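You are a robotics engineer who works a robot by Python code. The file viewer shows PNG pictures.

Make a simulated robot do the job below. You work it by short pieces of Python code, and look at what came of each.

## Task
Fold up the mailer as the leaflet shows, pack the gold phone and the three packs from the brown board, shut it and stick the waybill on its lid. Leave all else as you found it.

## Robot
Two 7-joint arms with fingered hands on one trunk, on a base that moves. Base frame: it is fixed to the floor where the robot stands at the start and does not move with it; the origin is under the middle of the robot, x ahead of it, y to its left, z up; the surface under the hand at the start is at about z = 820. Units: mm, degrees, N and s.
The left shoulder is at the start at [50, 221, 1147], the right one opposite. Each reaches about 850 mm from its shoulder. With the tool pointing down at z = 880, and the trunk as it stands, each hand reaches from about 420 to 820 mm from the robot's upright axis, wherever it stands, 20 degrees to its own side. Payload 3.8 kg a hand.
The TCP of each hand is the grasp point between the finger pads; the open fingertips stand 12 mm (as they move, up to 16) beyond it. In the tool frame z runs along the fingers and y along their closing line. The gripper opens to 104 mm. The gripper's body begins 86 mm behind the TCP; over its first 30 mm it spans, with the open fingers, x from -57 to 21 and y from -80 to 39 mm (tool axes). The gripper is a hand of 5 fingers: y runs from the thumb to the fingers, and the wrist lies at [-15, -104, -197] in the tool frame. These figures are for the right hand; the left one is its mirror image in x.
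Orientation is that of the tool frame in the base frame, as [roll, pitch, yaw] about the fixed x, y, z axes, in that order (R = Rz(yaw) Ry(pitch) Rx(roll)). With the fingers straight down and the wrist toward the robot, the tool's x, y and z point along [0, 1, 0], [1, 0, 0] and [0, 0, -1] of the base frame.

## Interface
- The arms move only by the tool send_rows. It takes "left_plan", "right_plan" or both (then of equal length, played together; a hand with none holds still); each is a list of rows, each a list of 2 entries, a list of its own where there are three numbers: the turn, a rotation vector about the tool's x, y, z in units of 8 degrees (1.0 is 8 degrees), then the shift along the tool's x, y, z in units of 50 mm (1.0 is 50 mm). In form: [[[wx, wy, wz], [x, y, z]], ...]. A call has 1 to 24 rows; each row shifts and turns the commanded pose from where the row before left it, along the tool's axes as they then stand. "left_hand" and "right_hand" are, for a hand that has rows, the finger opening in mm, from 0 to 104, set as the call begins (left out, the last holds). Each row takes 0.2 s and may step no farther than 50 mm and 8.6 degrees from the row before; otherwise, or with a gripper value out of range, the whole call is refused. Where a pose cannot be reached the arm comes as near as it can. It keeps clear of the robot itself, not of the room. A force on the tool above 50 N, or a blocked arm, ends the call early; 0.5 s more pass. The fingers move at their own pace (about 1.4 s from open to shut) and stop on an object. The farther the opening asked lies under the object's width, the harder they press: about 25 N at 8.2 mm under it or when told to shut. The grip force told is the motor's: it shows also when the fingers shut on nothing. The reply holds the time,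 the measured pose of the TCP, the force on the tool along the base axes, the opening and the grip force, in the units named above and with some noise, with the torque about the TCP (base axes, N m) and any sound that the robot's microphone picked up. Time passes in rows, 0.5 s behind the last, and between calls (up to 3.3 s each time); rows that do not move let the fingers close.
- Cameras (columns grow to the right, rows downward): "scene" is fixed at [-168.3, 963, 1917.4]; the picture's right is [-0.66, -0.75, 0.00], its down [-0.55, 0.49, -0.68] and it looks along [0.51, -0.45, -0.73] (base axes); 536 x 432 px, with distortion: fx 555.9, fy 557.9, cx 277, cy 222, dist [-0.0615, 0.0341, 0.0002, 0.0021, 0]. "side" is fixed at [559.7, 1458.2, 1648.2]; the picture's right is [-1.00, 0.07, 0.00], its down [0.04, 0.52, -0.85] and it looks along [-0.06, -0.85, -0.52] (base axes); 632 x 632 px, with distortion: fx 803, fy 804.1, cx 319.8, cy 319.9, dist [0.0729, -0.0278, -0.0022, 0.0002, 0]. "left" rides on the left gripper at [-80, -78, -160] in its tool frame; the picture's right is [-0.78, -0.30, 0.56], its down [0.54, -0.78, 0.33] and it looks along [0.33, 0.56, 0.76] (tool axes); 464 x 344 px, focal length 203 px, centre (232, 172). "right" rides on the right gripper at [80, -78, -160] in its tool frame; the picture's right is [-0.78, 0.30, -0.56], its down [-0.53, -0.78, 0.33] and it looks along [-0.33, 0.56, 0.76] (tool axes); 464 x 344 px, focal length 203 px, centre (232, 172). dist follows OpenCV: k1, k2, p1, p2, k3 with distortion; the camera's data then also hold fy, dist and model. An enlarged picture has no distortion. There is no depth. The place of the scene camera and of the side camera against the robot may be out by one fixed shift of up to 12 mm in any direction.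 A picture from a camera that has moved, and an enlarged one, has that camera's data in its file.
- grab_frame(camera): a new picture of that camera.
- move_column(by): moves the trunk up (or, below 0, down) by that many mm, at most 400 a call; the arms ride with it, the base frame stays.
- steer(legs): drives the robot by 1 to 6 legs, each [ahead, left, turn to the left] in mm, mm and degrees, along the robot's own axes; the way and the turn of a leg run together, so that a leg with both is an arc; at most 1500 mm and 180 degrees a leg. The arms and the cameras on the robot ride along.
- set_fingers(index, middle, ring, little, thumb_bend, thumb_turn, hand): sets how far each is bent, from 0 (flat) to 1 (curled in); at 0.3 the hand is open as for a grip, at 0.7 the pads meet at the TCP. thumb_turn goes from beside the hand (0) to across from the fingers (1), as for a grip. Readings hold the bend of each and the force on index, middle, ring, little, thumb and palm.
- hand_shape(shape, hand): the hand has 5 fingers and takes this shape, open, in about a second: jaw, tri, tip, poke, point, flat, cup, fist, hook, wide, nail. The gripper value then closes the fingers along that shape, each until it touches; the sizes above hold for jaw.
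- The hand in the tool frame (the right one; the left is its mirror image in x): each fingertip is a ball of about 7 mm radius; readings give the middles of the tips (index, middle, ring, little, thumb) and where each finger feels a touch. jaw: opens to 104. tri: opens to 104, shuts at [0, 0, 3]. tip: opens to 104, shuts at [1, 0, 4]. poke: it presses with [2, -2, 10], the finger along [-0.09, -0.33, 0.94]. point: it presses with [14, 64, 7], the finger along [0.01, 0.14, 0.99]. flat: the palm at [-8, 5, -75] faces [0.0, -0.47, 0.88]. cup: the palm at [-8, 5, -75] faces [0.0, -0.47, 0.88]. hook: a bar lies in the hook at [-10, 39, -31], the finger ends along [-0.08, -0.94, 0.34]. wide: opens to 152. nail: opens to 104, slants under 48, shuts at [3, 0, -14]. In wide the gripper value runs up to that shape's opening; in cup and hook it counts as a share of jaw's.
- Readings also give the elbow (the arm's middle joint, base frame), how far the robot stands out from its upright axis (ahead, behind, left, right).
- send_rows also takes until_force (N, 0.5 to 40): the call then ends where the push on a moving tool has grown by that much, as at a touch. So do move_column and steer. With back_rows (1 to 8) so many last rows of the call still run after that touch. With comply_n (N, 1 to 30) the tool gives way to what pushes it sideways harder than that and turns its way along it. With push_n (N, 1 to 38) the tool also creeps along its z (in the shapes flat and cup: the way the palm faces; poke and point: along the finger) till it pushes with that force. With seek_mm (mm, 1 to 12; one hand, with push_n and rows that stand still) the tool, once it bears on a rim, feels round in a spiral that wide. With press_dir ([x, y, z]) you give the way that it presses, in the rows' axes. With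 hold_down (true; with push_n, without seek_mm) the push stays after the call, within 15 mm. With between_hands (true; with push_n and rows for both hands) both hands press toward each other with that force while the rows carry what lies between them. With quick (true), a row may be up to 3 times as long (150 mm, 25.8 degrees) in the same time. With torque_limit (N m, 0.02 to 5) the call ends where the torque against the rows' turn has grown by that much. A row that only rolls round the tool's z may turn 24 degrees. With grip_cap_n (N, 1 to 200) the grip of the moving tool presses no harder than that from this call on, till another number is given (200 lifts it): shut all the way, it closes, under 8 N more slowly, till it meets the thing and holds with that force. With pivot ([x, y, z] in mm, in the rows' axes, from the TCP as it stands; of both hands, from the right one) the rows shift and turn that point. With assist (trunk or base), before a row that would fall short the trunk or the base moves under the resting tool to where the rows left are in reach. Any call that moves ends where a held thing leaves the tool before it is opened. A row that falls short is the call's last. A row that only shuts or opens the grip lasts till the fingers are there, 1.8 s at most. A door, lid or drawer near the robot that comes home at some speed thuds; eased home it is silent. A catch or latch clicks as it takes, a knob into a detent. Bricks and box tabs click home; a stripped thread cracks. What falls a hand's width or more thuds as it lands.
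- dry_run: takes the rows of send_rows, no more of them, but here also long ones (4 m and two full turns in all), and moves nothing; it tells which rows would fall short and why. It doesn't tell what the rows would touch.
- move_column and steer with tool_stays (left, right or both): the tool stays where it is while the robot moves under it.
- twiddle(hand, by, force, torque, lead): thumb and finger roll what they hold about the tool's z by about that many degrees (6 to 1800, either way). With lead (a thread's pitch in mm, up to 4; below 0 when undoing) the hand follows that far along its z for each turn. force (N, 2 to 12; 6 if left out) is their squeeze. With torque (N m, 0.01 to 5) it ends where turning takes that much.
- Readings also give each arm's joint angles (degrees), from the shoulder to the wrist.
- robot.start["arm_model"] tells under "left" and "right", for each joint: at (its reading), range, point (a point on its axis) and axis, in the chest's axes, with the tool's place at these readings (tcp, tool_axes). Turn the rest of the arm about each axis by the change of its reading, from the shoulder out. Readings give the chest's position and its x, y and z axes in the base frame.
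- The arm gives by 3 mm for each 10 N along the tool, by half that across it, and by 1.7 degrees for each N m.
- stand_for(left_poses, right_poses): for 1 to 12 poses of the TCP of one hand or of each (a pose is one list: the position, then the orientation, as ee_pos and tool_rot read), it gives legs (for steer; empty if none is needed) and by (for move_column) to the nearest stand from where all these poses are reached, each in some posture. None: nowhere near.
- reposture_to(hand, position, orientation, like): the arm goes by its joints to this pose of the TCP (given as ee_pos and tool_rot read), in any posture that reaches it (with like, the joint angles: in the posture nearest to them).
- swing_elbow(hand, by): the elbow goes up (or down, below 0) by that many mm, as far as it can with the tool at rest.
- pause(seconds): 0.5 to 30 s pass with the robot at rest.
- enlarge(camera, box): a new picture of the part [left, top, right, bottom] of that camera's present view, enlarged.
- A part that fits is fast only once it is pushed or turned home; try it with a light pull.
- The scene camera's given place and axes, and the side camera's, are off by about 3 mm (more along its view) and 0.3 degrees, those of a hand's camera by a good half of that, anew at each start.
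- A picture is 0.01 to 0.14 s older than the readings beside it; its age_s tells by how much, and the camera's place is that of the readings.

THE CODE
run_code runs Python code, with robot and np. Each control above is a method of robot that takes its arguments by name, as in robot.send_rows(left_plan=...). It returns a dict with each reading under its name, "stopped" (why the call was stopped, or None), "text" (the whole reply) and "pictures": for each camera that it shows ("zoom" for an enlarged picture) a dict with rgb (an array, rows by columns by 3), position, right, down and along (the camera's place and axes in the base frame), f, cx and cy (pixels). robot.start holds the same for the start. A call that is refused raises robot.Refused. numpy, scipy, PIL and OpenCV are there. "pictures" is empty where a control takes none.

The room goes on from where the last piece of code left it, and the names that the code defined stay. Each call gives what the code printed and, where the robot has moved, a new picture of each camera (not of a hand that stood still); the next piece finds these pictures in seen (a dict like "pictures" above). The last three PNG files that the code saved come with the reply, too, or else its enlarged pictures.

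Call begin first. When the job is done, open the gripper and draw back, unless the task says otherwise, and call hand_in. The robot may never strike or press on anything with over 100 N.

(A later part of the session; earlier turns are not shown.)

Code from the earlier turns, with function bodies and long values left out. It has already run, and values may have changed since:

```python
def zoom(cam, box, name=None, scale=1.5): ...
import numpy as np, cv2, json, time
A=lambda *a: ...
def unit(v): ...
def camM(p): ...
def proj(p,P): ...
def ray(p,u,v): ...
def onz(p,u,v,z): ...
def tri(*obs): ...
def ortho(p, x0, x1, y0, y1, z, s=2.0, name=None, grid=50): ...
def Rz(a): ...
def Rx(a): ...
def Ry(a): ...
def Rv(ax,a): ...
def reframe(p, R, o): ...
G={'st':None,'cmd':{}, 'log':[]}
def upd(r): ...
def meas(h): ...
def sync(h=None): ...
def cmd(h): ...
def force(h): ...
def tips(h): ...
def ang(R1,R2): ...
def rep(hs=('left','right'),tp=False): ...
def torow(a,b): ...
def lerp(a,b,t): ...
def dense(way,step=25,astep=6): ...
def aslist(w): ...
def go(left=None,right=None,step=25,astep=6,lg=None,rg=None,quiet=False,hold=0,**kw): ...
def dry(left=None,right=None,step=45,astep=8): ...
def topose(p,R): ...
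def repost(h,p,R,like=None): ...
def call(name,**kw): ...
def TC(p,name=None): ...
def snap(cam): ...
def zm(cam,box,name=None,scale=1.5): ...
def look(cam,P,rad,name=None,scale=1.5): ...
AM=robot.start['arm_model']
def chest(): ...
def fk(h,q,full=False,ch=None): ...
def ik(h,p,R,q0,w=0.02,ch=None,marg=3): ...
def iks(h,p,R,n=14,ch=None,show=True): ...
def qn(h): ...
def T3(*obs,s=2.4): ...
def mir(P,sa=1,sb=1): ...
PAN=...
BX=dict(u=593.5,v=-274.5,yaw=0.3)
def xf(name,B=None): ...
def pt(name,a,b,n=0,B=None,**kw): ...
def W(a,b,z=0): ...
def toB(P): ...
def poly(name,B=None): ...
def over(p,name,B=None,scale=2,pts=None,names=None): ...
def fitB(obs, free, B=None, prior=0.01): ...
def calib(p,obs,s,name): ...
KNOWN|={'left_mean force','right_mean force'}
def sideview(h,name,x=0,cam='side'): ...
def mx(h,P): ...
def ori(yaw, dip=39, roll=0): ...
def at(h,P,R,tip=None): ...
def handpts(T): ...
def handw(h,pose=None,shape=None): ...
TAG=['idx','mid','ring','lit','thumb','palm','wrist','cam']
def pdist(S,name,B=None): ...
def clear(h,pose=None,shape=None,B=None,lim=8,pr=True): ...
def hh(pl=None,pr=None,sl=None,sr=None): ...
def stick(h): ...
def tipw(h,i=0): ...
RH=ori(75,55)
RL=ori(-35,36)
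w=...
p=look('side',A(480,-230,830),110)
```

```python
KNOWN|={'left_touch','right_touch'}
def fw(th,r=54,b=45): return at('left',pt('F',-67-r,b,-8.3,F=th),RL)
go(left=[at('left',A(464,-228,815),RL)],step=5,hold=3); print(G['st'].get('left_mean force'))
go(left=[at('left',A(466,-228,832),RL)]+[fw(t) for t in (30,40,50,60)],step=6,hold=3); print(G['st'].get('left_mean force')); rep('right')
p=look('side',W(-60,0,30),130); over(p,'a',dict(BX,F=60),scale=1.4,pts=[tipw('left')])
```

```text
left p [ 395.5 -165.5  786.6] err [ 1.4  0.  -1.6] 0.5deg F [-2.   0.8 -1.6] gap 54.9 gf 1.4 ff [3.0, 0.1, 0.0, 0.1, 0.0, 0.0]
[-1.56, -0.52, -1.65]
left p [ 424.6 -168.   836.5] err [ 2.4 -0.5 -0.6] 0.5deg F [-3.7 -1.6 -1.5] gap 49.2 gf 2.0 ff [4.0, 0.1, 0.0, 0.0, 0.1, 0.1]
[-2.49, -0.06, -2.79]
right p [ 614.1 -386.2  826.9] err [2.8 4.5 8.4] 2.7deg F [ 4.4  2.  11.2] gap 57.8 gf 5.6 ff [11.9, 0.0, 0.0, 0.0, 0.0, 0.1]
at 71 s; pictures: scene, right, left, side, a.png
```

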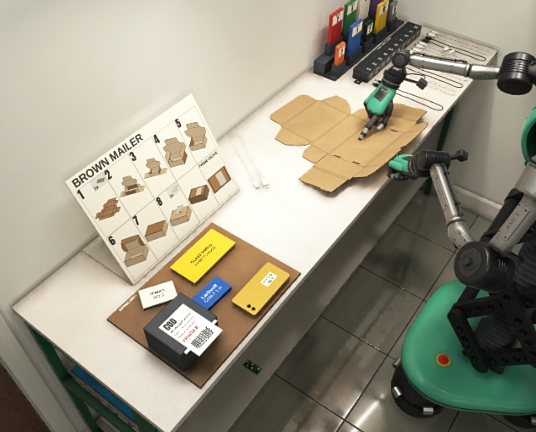

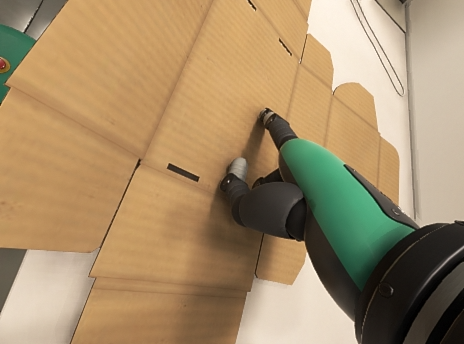

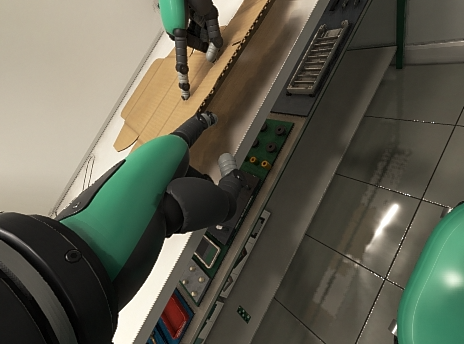

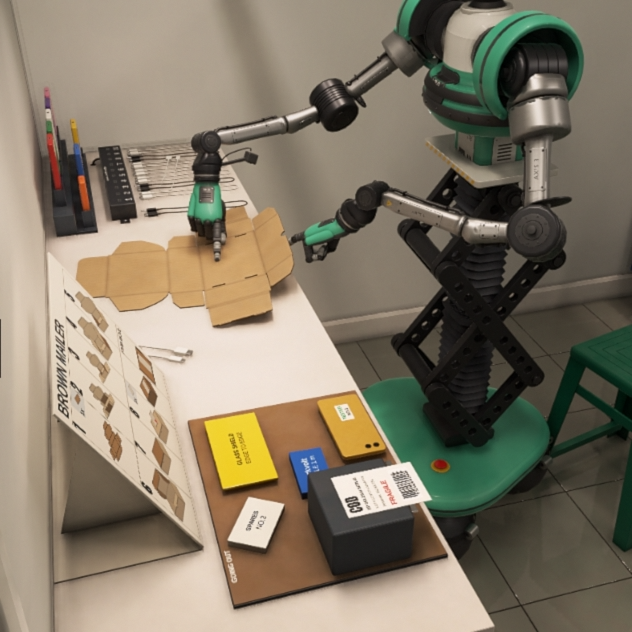

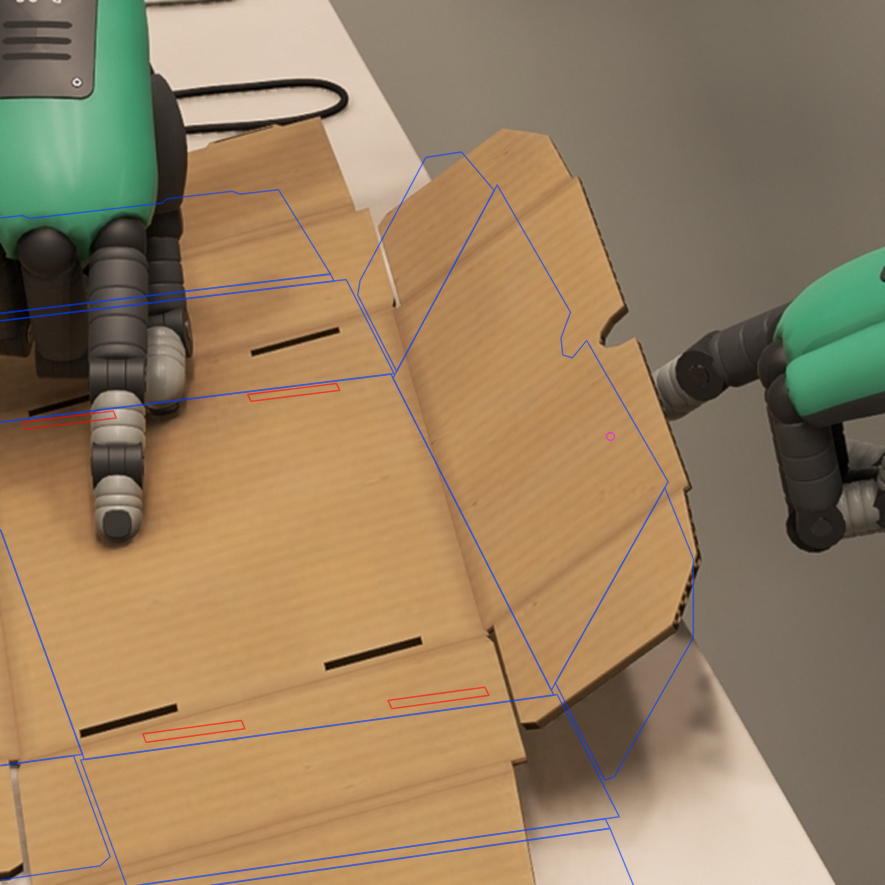

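```python
s=1.4
Bt=fitB([(p,'base',-35,102,373,654,s),(p,'base',35,102,129,721,s),(p,'base',-35,-102,295,341,s),(p,'F',-137.5,105,689,488,s),(p,'F',-137.5,-105,581,178,s),(p,'oL',-68,180,525,760,s),(p,'oR',-68,-180,369,209,s),(p,'iR',-61,-255,322,118,s)],['u','v','yaw','pitch','dz','F'],dict(BX,F=30),prior=0.05)
go(left=[fw(t) for t in (50,40,30)]+[at('left',A(462,-228,825),RL),at('left',A(452,-220,800),RL)],step=8,hold=2); rep('right')
p=look('side',W(0,0,30),230); over(p,'a',scale=1.7,pts=[tipw('left')])
```

```text
{'u': 603.7, 'v': -264.1, 'yaw': -5.2, 'pitch': 11.9, 'dz': 17.5, 'F': 21.7} res [0.3 0.3 0.2 0.9 0.1 0.6 0.1 1. ]
left p [ 386.1 -157.7  772.9] err [ 4.  -0.2 -0.3] 0.6deg F [-0.6 -0.4 -0.1] gap 50.6 gf 0.1 ff [0.0, 0.1, 0.0, 0.0, 0.0, 0.0]
right p [ 613.1 -385.4  825.4] err [1.8 5.3 6.9] 1.9deg F [1.6 1.5 8.3] gap 52.6 gf 5.1 ff [9.8, 0.1, 0.0, 0.0, 0.1, 0.1]
at 74 s; pictures: scene, right, left, side, a.png
```

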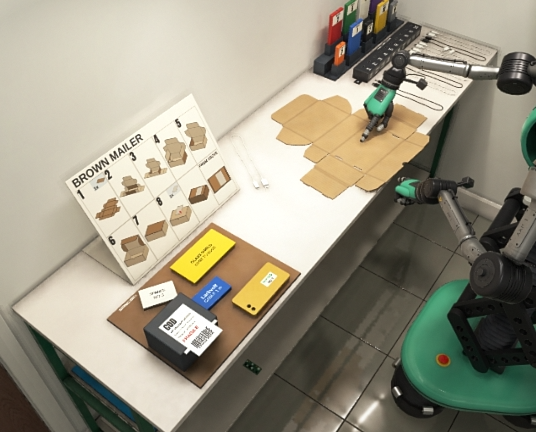

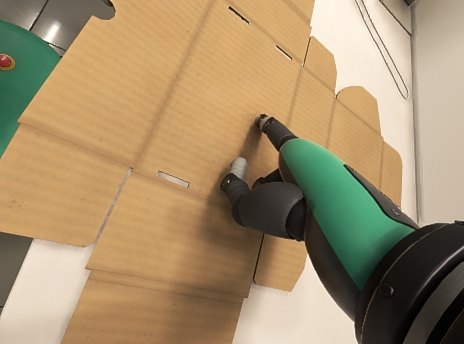

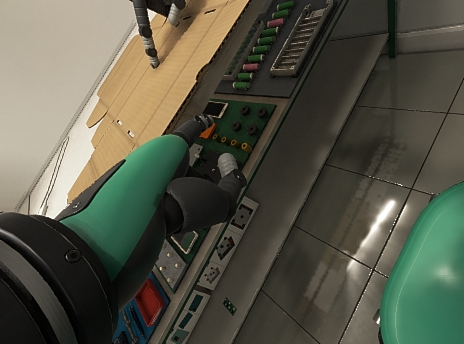

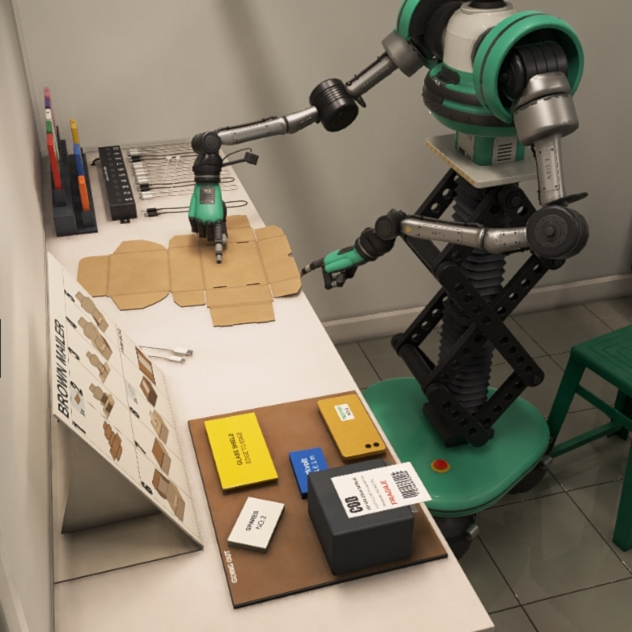

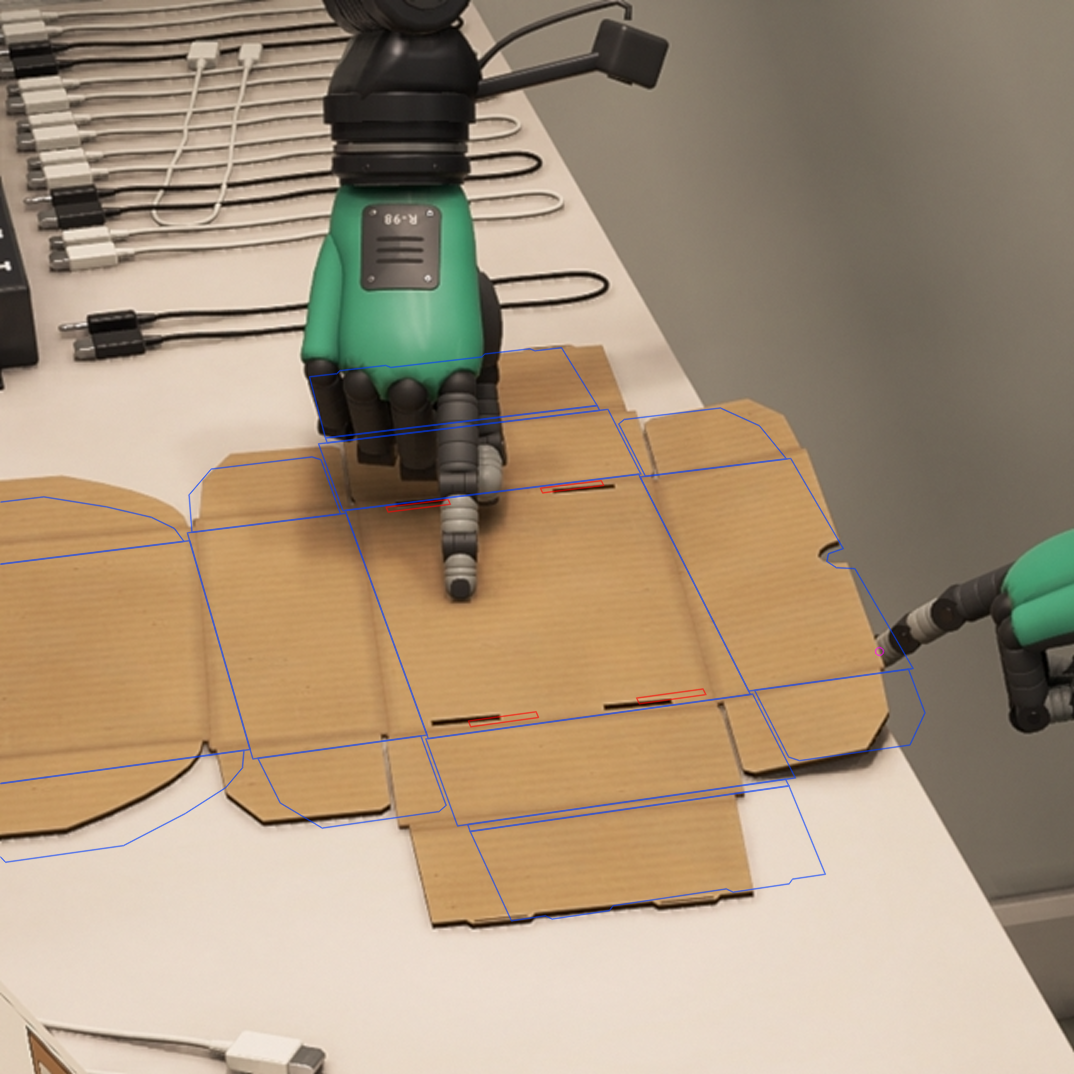

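```python
s=1.7
BX=fitB([(p,'base',-35,102,638,704,s),(p,'base',35,102,466,720,s),(p,'base',-35,-102,583,488,s),(p,'F',-137.5,-105,808,450,s),(p,'oL',-68,180,743,793,s),(p,'oR',-68,-180,636,411,s),(p,'iR',-61,-255,602,346,s),(p,'iL',-61,255,753,891,s),(p,'iL',61,255,432,922,s),(p,'eFL',-119,167,870,750,s),(p,'eBL',119,167,264,820,s)],['u','v','yaw','F','B'],dict(BX,F=5),prior=0.01)
pl=look('left',W(0,0,0),160); over(pl,'a',scale=2.4)
```

```text
{'u': 598.0, 'v': -275.1, 'yaw': -5.2, 'F': 7.1, 'B': -0.5} res [0.3 0.4 0.8 1.1 0.9 0.3 1.1 0.5 0.4 2.2 0.9]
at 74 s; pictures: a.png
```

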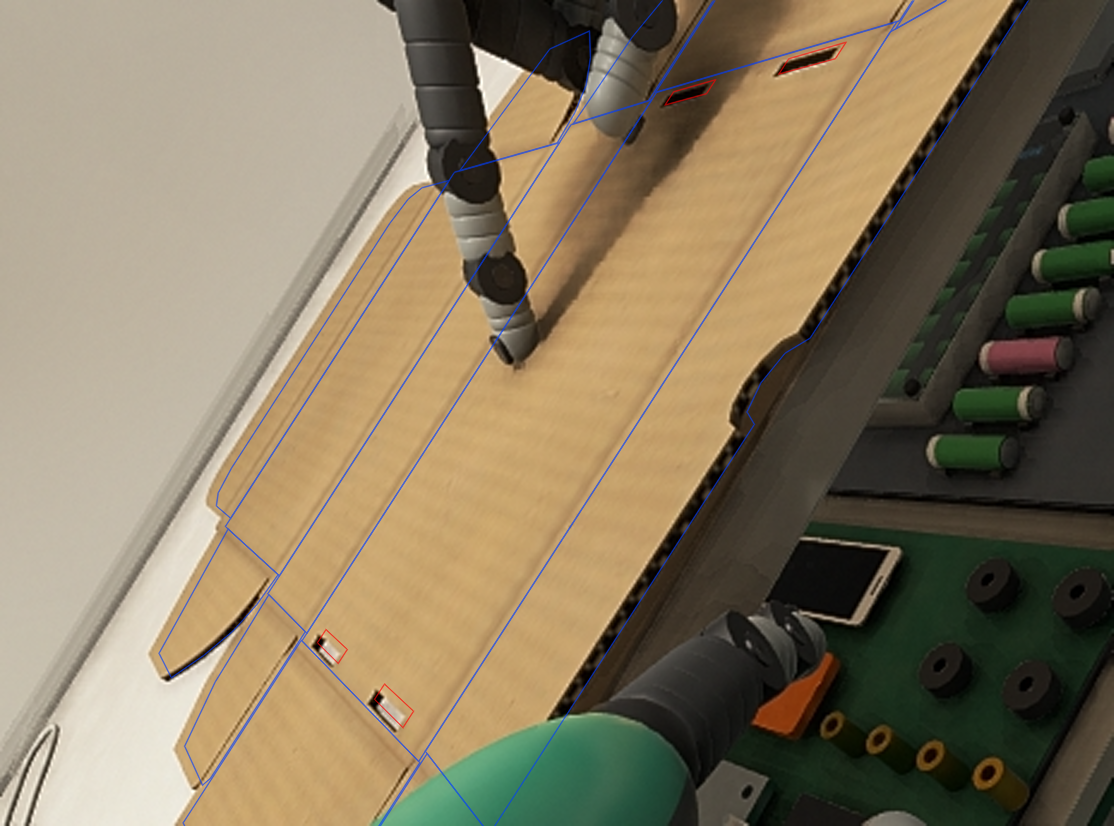

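```python
BX['B']=0
def tilted(phi,B=None):
    B=dict(B or BX); c0=pt('base',67,0,0,B); C=dict(B,pitch=phi,B=phi); c1=pt('base',67,0,0,C)
    C['u']+=c0[0]-c1[0]; C['v']+=c0[1]-c1[1]; C['dz']=c0[2]-c1[2]; return C
def mc(h,pose,shape,Bs,skip=()):
    S=handw(h,pose,shape); best=(1e9,)
    for B in Bs:
        for k in PAN:
            d=pdist(S,k,B)
            if k in skip: d=d+1e3*(S[:,4]==0)
            i=d.argmin()
            if d[i]<best[0]: best=(round(float(d[i]),1),k,TAG[int(S[i,4])])
    return best
def marg(h,pose,q0=None):
    q,e=ik(h,pose[0],pose[1],qn(h) if q0 is None else q0); rg=np.array(AM[h]['range']); return round(e,1),int(np.min(np.minimum(q-rg[:,0],rg[:,1]-q))),q.round(0)
for yaw in (40,55,70):
  for dip in (58,68):
    for roll in (0,-30,30):
        P=at('right',W(92,-10,10),ori(yaw,dip,roll))
        print(yaw,dip,roll,mc('right',P,'stick',[tilted(60)],('B',)),marg('right',P))
```

```text
40 58 0 (-10.2, 'base', 'thumb') (np.float64(0.0), 33, array([ 47.,  10., -33.,  56.,  36., -75., -21.]))
40 58 -30 (-2.6, 'base', 'thumb') (np.float64(0.0), 34, array([ 50.,  12., -39.,  55.,  34., -70., -44.]))
40 58 30 (-12.1, 'base', 'thumb') (np.float64(0.0), 31, array([ 43.,   8., -25.,  58.,  37., -79.,   3.]))
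40 68 0 (-5.4, 'base', 'thumb') (np.float64(0.0), 27, array([ 58.,   5., -38.,  39.,  36., -80., -21.]))
40 68 -30 (6.5, 'F', 'cam') (np.float64(0.0), 27, array([ 61.,   4., -44.,  37.,  35., -75., -47.]))
40 68 30 (-9.0, 'base', 'thumb') (np.float64(0.0), 28, array([ 53.,   5., -31.,  45.,  37., -84.,   6.]))
55 58 0 (-4.6, 'base', 'thumb') (np.float64(0.0), 31, array([ 55.,   8., -35.,  40.,  44., -73., -42.]))
55 58 -30 (-10.4, 'F', 'cam') (np.float64(0.0), 32, array([ 56.,   9., -40.,  42.,  43., -67., -67.]))
55 58 30 (-10.2, 'base', 'thumb') (np.float64(0.0), 31, array([ 52.,   8., -29.,  42.,  46., -78., -17.]))
55 68 0 (5.2, 'base', 'thumb') (np.float64(0.2), 12, array([ 69.,  -2., -41.,  14.,  43., -73., -45.]))
55 68 -30 (4.8, 'F', 'cam') (np.float64(0.1), 14, array([ 69.,  -2., -44.,  17.,  41., -67., -70.]))
55 68 30 (-3.0, 'base', 'thumb') (np.float64(0.0), 24, array([ 63.,   2., -35.,  26.,  43., -80., -15.]))
70 58 0 (5.6, 'F', 'cam') (np.float64(6.8), 8, array([ 68.,  -0., -29.,  11.,  45., -67., -70.]))
70 58 -30 (-6.8, 'eFR', 'cam') (np.float64(3.2), 9, array([ 69.,  -0., -39.,  11.,  53., -60., -96.]))
70 58 30 (-1.1, 'base', 'thumb') (np.float64(6.6), 9, array([ 68.,   1., -33.,  11.,  53., -73., -43.]))
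70 68 0 (17.5, 'base', 'thumb') (np.float64(13.7), 8, array([ 71.,  -3., -34.,  11.,  38., -70., -63.]))
70 68 -30 (14.2, 'F', 'cam') (np.float64(11.5), 8, array([ 71.,  -4., -32.,  11.,  34., -64., -90.]))
70 68 30 (6.3, 'base', 'thumb') (np.float64(12.0), 8, array([ 70.,  -3., -26.,  11.,  36., -76., -36.]))
at 74 s; pictures: none, as the robot has not moved
```

```python
go(right=at('right',W(32,-20,110),RH),left=[at('left',A(436,-205,800),RL),at('left',A(436,-205,930),RL)])
call('move_column',by=-45); sync(); print(chest()[0])
for yaw,dip,roll in ((55,66,-10),(62,66,-10),(68,66,-10)):
        P=at('right',W(92,-10,10),ori(yaw,dip,roll))
        print(yaw,dip,roll,mc('right',P,'stick',[tilted(58)],('B',)),marg('right',P))
RL=ori(-30,36)
w=[at('left',W(-165,25,-25),RL),at('left',W(-135,5,-25),RL)]+[at('left',pt('F',-120,5,-8.5,dict(tilted(t),F=0)),RL) for t in (10,20,30,40,50,58)]
print(dry(left=w))
for x in w: print(marg('left',x), hh(x,P,'stick','stick'))
print(W(-135,5,-25))
```

```text
left p [ 368.6 -142.3  903.3] err [2.6 0.2 0.1] 0.6deg F [0.9 0.2 0.2] gap 50.6 gf 0.0 ff [0.0, 0.0, 0.0, 0.0, 0.1, 0.0]
right p [ 612.5 -393.1  934.5] err [-1.2  1.2 -1. ] 0.2deg F [ 0.8  0.  -0.4] gap 50.5 gf 0.1 ff [0.0, 0.0, 0.0, 0.0, 0.1, 0.0]
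[  36.8 -238.2 1220.8]
55 66 -10 (10.2, 'base', 'thumb') (np.float64(0.0), 29, array([ 63.,   7., -38.,  43.,  39., -83., -45.]))
62 66 -10 (16.3, 'base', 'thumb') (np.float64(0.0), 27, array([ 66.,   5., -38.,  35.,  41., -81., -55.]))
68 66 -10 (18.4, 'base', 'idx') (np.float64(0.1), 22, array([ 71.,   2., -38.,  25.,  42., -79., -65.]))
every row is in reach
left fingertips at the last pose, as now bent (base frame): [[606.0, -143.0, 978.0], [513.0, -91.0, 1005.0], [514.0, -75.0, 1010.0], [517.0, -63.0, 1014.0], [542.0, -130.0, 978.0]]
(np.float64(0.0), 17, array([ -6.,  36., -41., 126.,   3., -56.,  25.])) (247.7, 'idx', 'idx')
(np.float64(0.0), 23, array([  0.,  31., -43., 121.,   4., -58.,  24.])) (216.2, 'idx', 'idx')
(np.float64(0.0), 18, array([  6.,  31., -42., 126.,   9., -67.,  23.])) (190.6, 'idx', 'thumb')
(np.float64(0.0), 15, array([  9.,  30., -41., 129.,  12., -72.,  23.])) (178.8, 'idx', 'cam')
(np.float64(0.0), 14, array([ 14.,  29., -40., 130.,  15., -77.,  23.])) (151.8, 'idx', 'cam')
(np.float64(0.0), 15, array([ 19.,  28., -40., 129.,  19., -81.,  23.])) (125.5, 'idx', 'cam')
(np.float64(0.0), 17, array([ 25.,  26., -39., 126.,  23., -84.,  22.])) (101.2, 'idx', 'cam')
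(np.float64(0.0), 20, array([ 29.,  24., -38., 123.,  25., -86.,  21.])) (85.3, 'idx', 'cam')
[ 464.  -257.9  795.5]
at 79 s; pictures: scene, right, left, side
```

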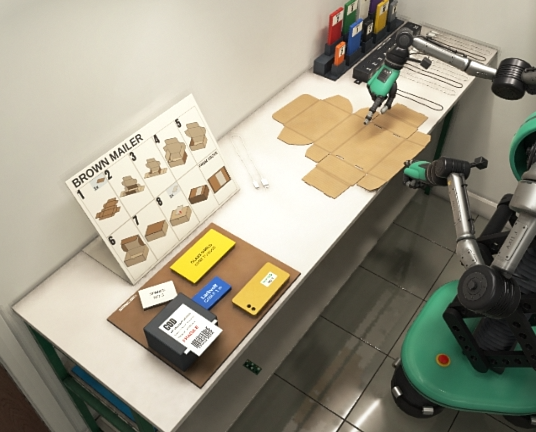

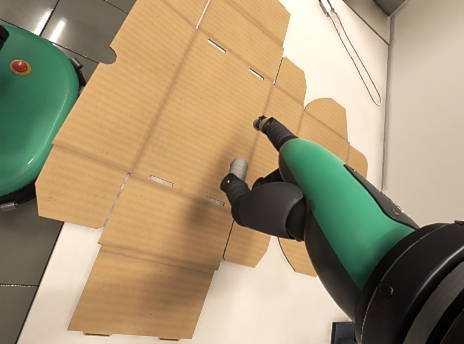

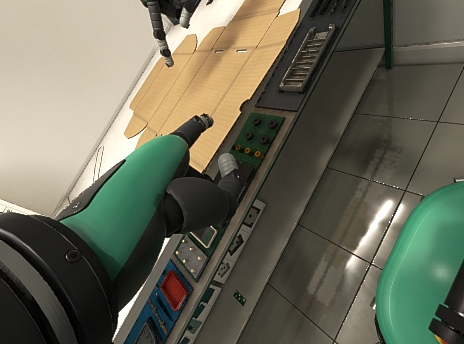

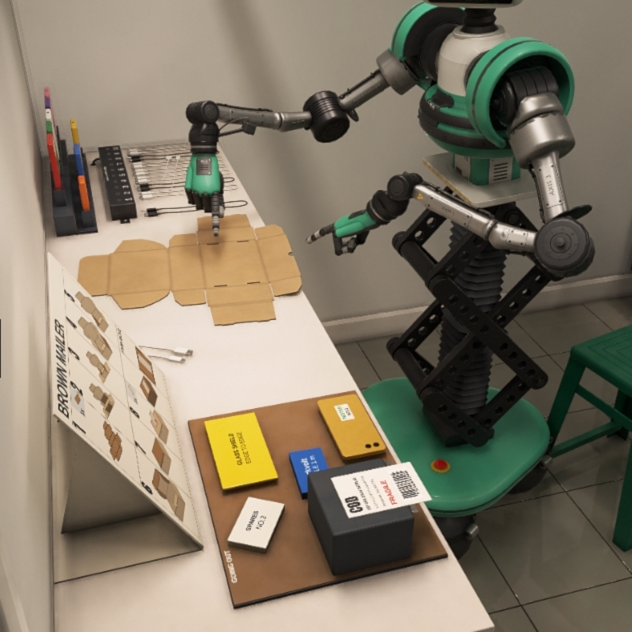

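```python
def press(h,a,b,R,N=12,zs=25,tip=None,P=None):
    P=W(a,b,0) if P is None else P
    go(**{h:at(h,P+A(0,0,zs),R,tip)},quiet=True)
    go(**{h:at(h,P+A(0,0,-8),R,tip)},step=4,until_force=2.5,quiet=True)
    p,Rr=cmd(h)
    go(**{h:(p,Rr)},hold=5,push_n=N,press_dir=list(Rr.T@A(0,0,-1)),hold_down=True); print('tip in box',toB(tipw(h)))
RH=ori(62,66,-10)
go(right=at('right',W(92,15,60),RH))
press('right',92,15,RH,13)
go(left=[at('left',W(-165,42,30),RL),at('left',W(-165,42,-25),RL)],step=15)
go(left=at('left',W(-133,25,-22),RL),step=6); print(tipw('left')); rep('right')
p=look('side',W(-40,0,0),170); over(p,'a',scale=1.4,pts=[tipw('left')])
```

```text
right p [ 670.  -361.   904.1] err [ 0.5 -0.6 -1. ] 0.2deg F [ 0.3 -0.3  0.2] gap 50.5 gf 0.0 ff [0.0, 0.1, 0.0, 0.0, 0.0, 0.1]
  >> stopped in row 7 (right hand): the force on the tool changed by as much as was asked; the commanded pose now lies on the row's line, as far along as the tool got
STOPPED stopped in row 7 (right hand): the force on the tool changed by as much as was asked; the commanded pose now lies on the row's line, as far along as the tool got
  >> right_still pressing with: 13
right p [ 672.7 -356.1  843. ] err [0. 0. 0.] 0.0deg F [-1.8  1.7  9. ] gap 56.6 gf 5.5 ff [10.0, 0.0, 0.0, 0.0, 0.0, 0.1]
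tip in box [95.3 31.7  7.4]
  >> right_still pressing with: 13
left p [ 363.3 -161.8  768.8] err [0.9 0.3 0.1] 0.4deg F [-0.9 -0.   0.2] gap 50.6 gf 0.0 ff [0.1, 0.0, 0.1, 0.1, 0.0, 0.0]
  >> right_still pressing with: 13
left p [ 392.7 -183.4  773.7] err [-0.1 -1.4  2. ] 0.4deg F [-0.1  1.  -0.2] gap 50.6 gf 0.0 ff [0.0, 0.0, 0.0, 0.0, 0.0, 0.0]
[ 468.2 -241.5  803.4]
right p [ 673.9 -355.4  842.9] err [ 1.2  0.7 -0.1] 0.9deg F [-0.9  3.  13.9] gap 55.3 gf 6.3 ff [12.8, 0.0, 0.1, 0.0, 0.0, 0.0]
at 89 s; pictures: scene, right, left, side, a.png
```

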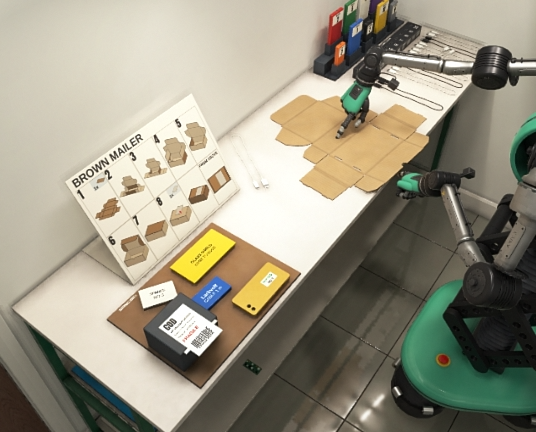

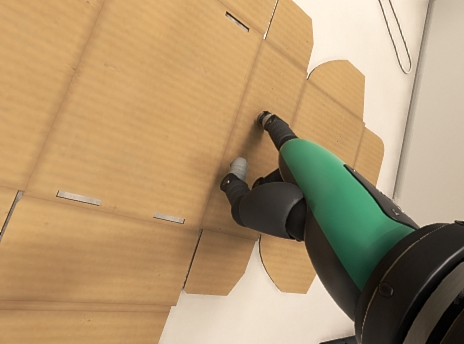

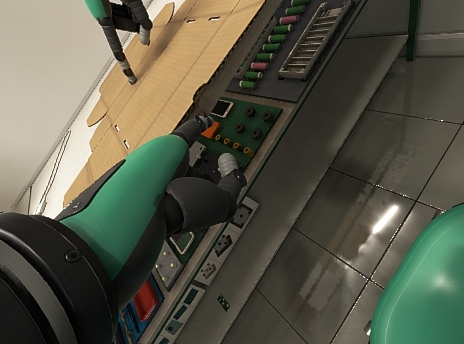

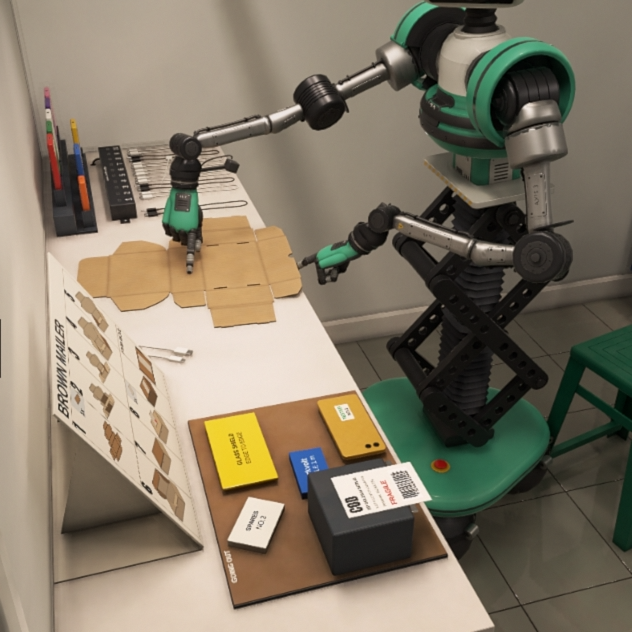

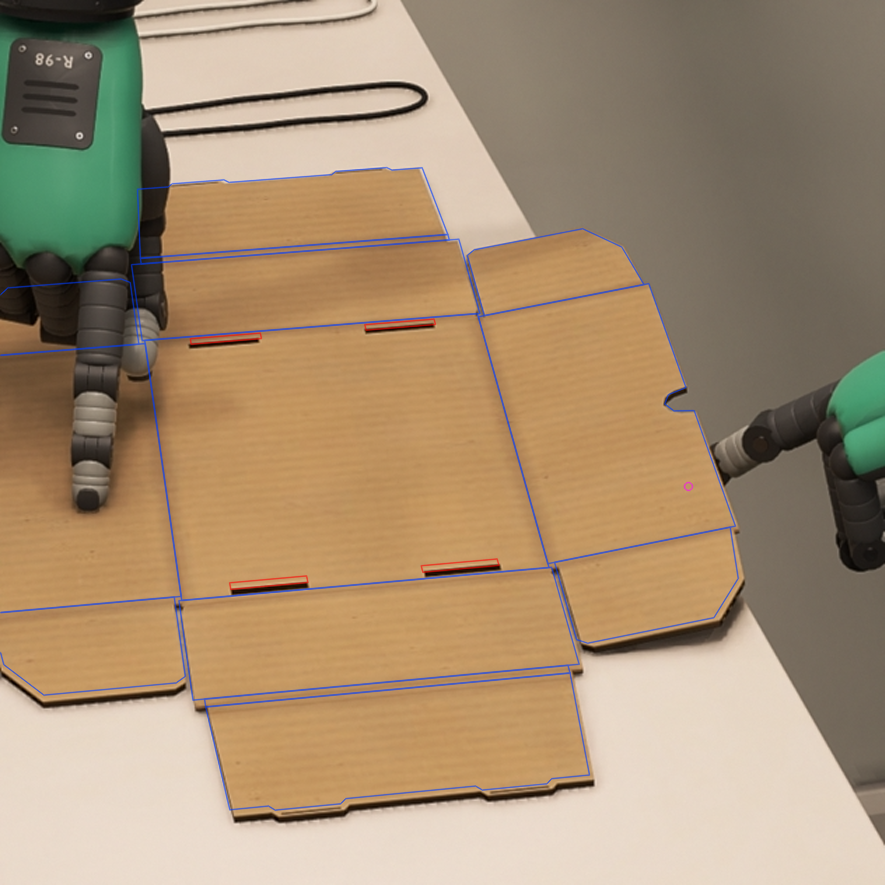

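```python
KNOWN|={'left_still pressing with','right_still pressing with'}
BX['v']+=3
def tl(t,a=-118): return at('left',pt('F',a,25,-8.5,dict(tilted(t),F=10)),RL)
go(left=[at('left',W(-133,25,12),RL),tl(8,-124),tl(15),tl(22),tl(29),tl(35)],step=7,hold=3); print(G['st'].get('left_mean force')); rep('right')
p=look('side',W(0,0,50),200); over(p,'a',dict(tilted(35),F=10),scale=1.5,pts=[tipw('left')])
```

```text
left p [ 441.7 -182.6  902. ] err [1.1 0.7 0.6] 0.4deg F [-1.3  0.3 -0.2] gap 51.0 gf 0.9 ff [1.6, 0.1, 0.0, 0.0, 0.1, 0.0]
[-0.87, -0.05, -1.01]
right p [ 673.5 -355.   842.2] err [ 0.8  1.  -0.8] 0.9deg F [-1.4  1.2 14.7] gap 55.1 gf 6.9 ff [13.9, 0.0, 0.0, 0.0, 0.0, 0.0]
at 96 s; pictures: scene, right, left, side, a.png
```

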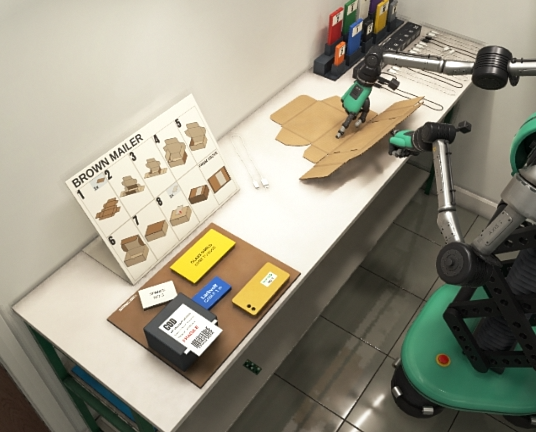

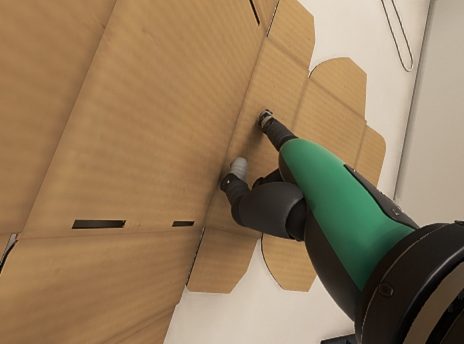

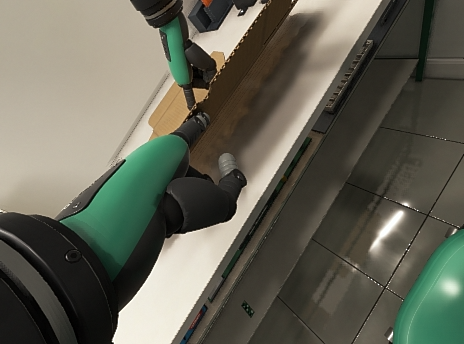

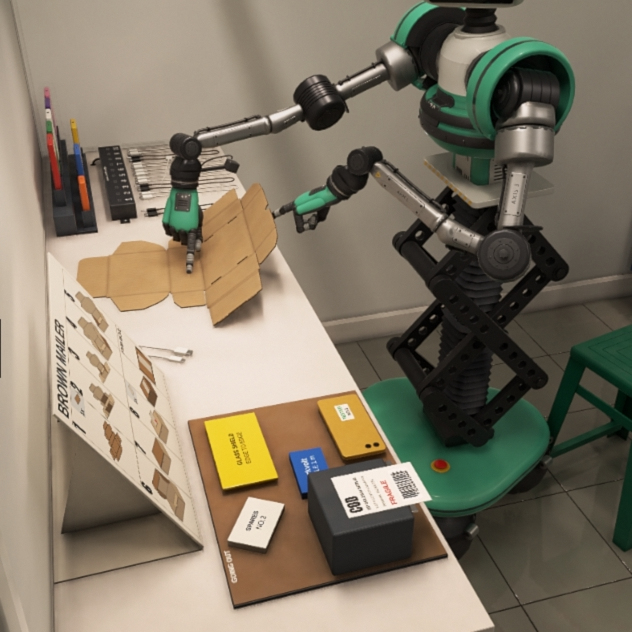

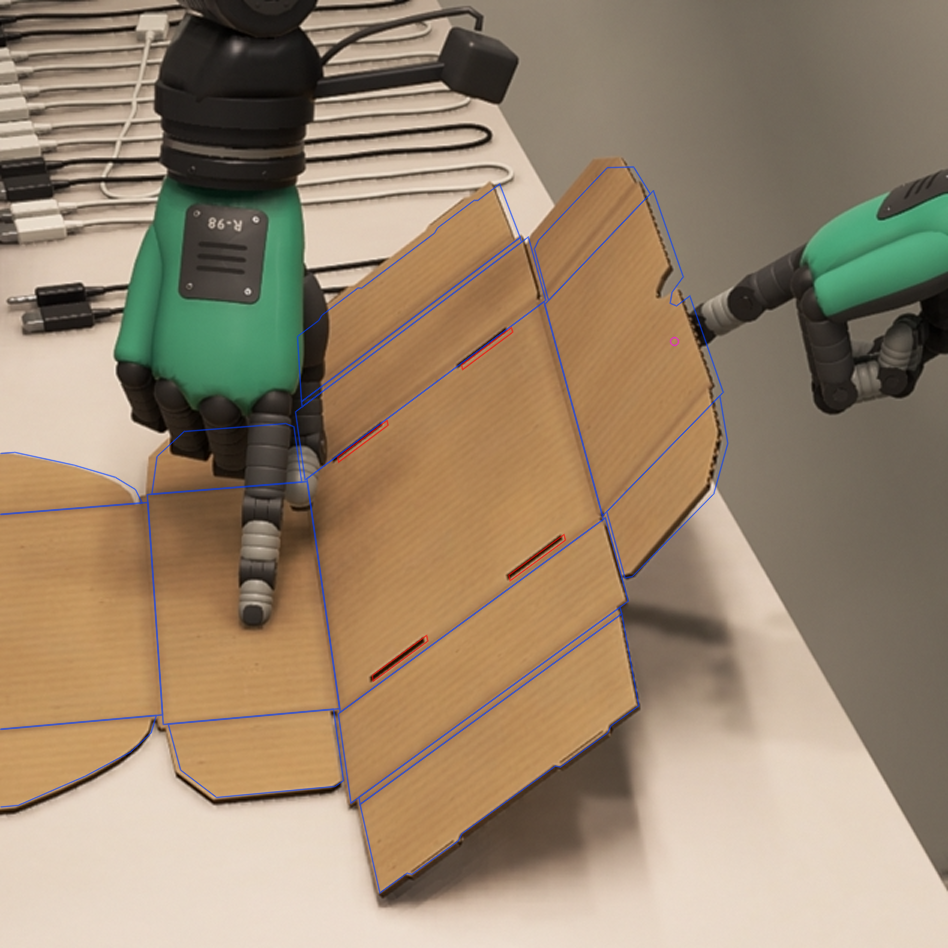

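```python
def tl(t,a=-118): return at('left',pt('F',a,25,-8.5,dict(tilted(t),F=13)),RL)
clear('right',None,None,dict(tilted(64),F=13),lim=25)
go(left=[tl(t) for t in (42,49,56,63)],step=7,hold=3); print(G['st'].get('left_mean force')); rep('right')
p1=look('side',W(30,0,70),200); over(p1,'a',dict(tilted(63),F=13),scale=1.4,pts=[tipw('left')])
go(left=[tl(t) for t in (56,49,42,35,28)],step=10,hold=1)
p2=look('side',W(30,0,70),200); over(p2,'b',dict(tilted(45),F=7),scale=1.4,pts=[tipw('left')])
```

```text
{'base': (9.1, 'thumb'), 'F': (-9.5, 'cam'), 'B': (-1.8, 'idx'), 'eFR': (22.6, 'cam'), 'table': (0.2, 'idx')}
left p [ 511.1 -190.2  961.2] err [ 0.3 -0.5 -0.1] 0.3deg F [-0.9  0.4 -0.5] gap 44.5 gf 0.9 ff [1.2, 0.0, 0.0, 0.0, 0.1, 0.0]
[-1.23, -0.06, -0.37]
right p [ 673.8 -355.5  842.8] err [ 1.1  0.6 -0.2] 1.1deg F [-0.1  1.3 14.6] gap 55.9 gf 6.2 ff [13.6, 0.0, 0.0, 0.0, 0.0, 0.0]
left p [ 432.4 -182.6  885.4] err [ 2.2 -0.2  1. ] 0.4deg F [-0.3  0.3  0.3] gap 51.1 gf 0.0 ff [0.0, 0.0, 0.0, 0.1, 0.1, 0.0]
at 104 s; pictures: scene, right, left, side, a.png, b.png
```

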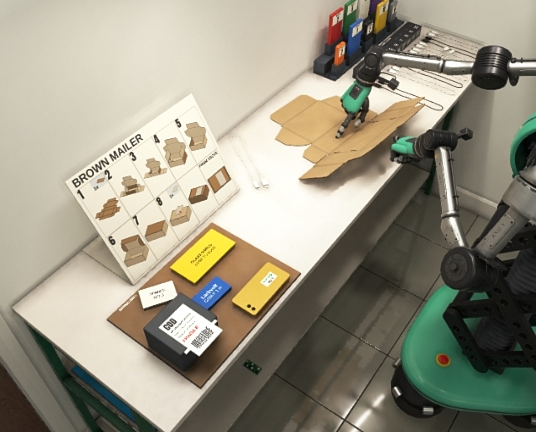

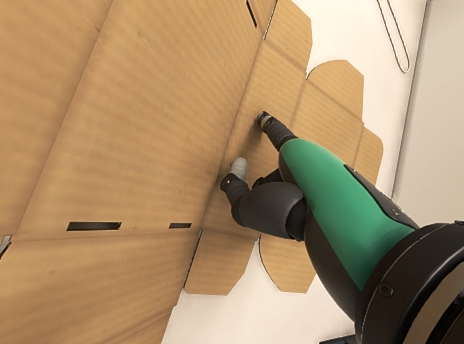

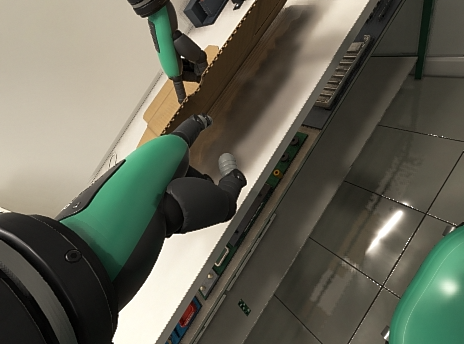

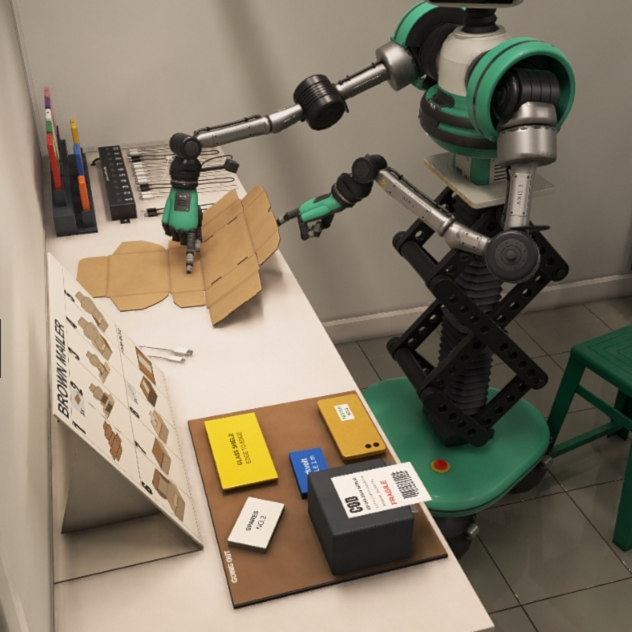

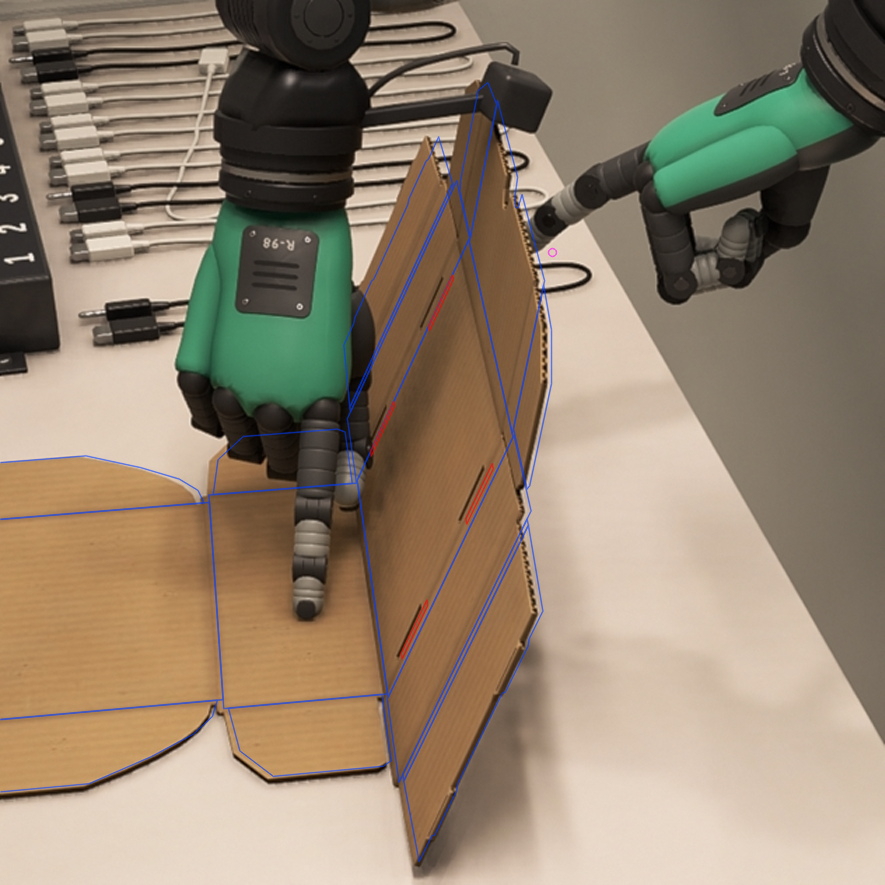

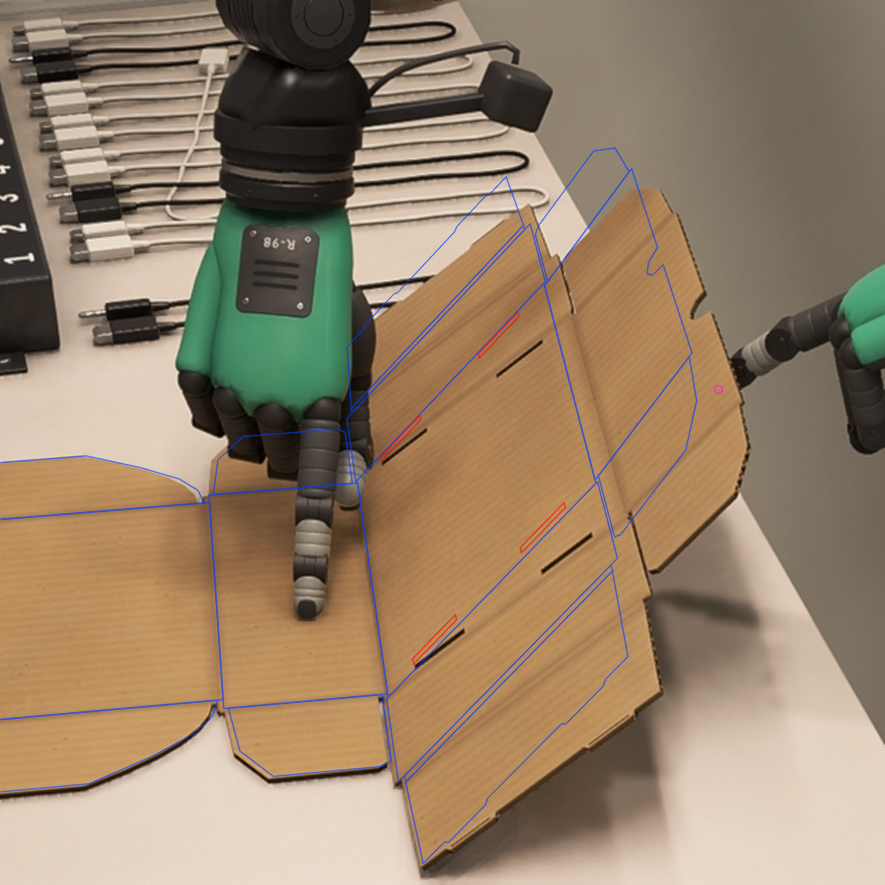

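```python
s=1.4
Bt=fitB([(p2,'base',35,102,438,648,s),(p2,'base',-35,102,566,554,s),(p2,'base',-35,-102,519,359,s),(p2,'base',35,-102,404,447,s),(p2,'iL',-61,255,660,692,s),(p2,'iR',-61,-255,529,206,s),(p2,'eFL',-119,167,737,494,s),(p2,'eBL',119,167,268,778,s),(p2,'wL',195,159,88,788,s)],['u','v','yaw','pitch','dz','B','F'],dict(tilted(35),F=7),prior=0.02)
go(left=[at('left',W(-175,45,70),RL)],step=15)
call('pause',seconds=10)
p3=look('side',W(30,0,70),200); over(p3,'a',Bt,scale=1.4)
```

```text
{'u': 612.3, 'v': -274.0, 'yaw': -5.0, 'pitch': 35.2, 'dz': 38.5, 'B': 34.3, 'F': 6.8} res [0.8 0.4 0.4 0.3 1.  0.2 1.5 0.6 1.1]
left p [ 355.7 -154.3  864.7] err [3.  0.9 1. ] 0.4deg F [-0.3  0.2  0. ] gap 51.1 gf 0.1 ff [0.0, 0.0, 0.1, 0.0, 0.0, 0.0]
at 116 s; pictures: scene, left, side, a.png
```

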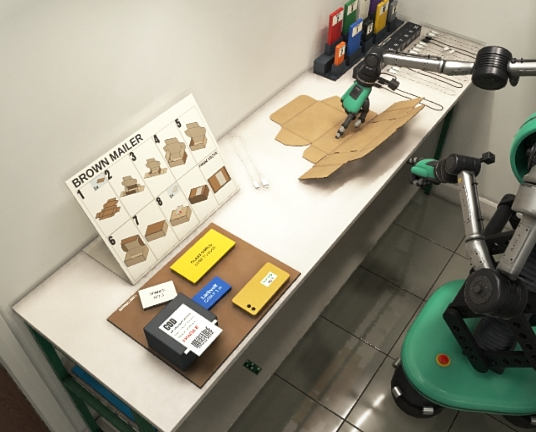

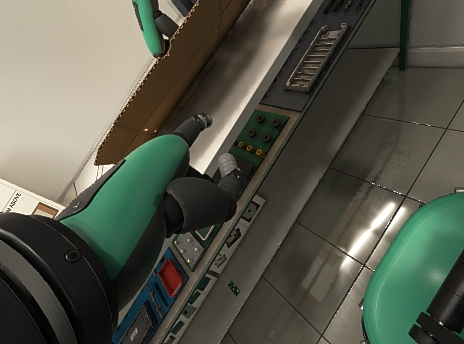

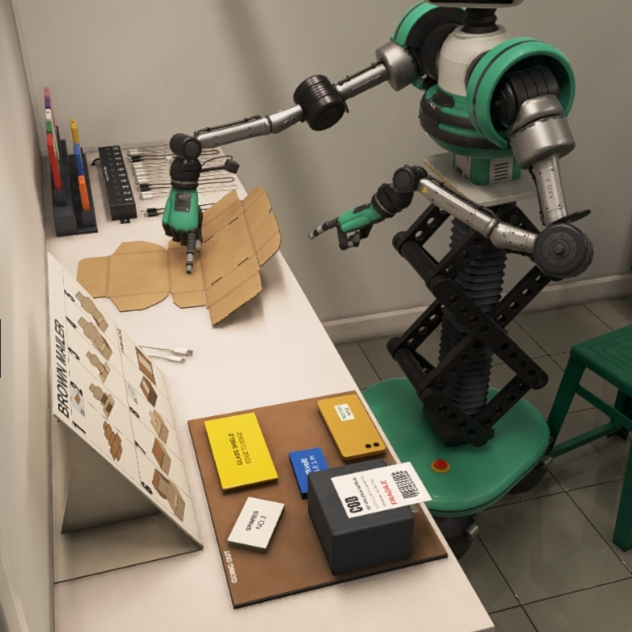

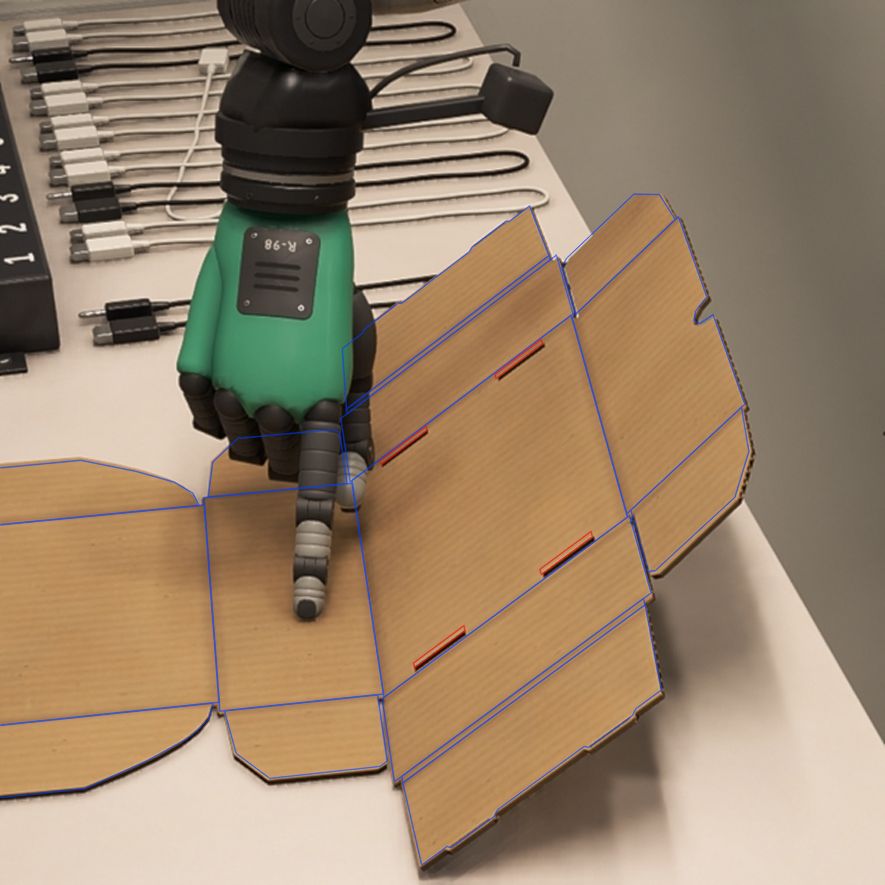

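```python
c=pt('base',67,0,0,Bt); BX.update(yaw=-5.0,F=7); d=c-pt('base',67,0,0); BX['u']+=d[0]; BX['v']+=d[1]; print(BX)
def rock(t): C=tilted(t); C['B']=36; return C
def ok(h,ws,Bs,shape=None,lim=3,skip=(),step=15):
    D=dense({h:ws},step,8)[h]; worst=(1e9,)
    for i,P in enumerate(D):
        m=mc(h,P,shape,Bs if isinstance(Bs,list) else [Bs],skip)
        if m[0]<worst[0]: worst=m+(i,len(D))
    print('clear',h,worst); return worst[0]>=lim
w=[at('right',W(95,25,45),RH),at('right',W(60,10,80),RH),at('right',pt('base',-5,0,22,rock(35)),RH)]
print(ok('right',w,rock(35),'stick',skip=('B',)))
for t in (35,25,15,0): print(mc('right',at('right',pt('base',-5,0,9,rock(t)),RH),'stick',[rock(t)],('base',)))
```

```text
{'u': np.float64(600.0953280525626), 'v': np.float64(-272.9322295625464), 'yaw': -5.0, 'F': 7, 'B': 0}
clear right (13.8, 'base', 'idx', 11, 12)
True
(14.9, 'base', 'thumb')
(21.2, 'base', 'thumb')
(26.9, 'base', 'thumb')
(33.8, 'base', 'thumb')
at 116 s; pictures: none, as the robot has not moved
```

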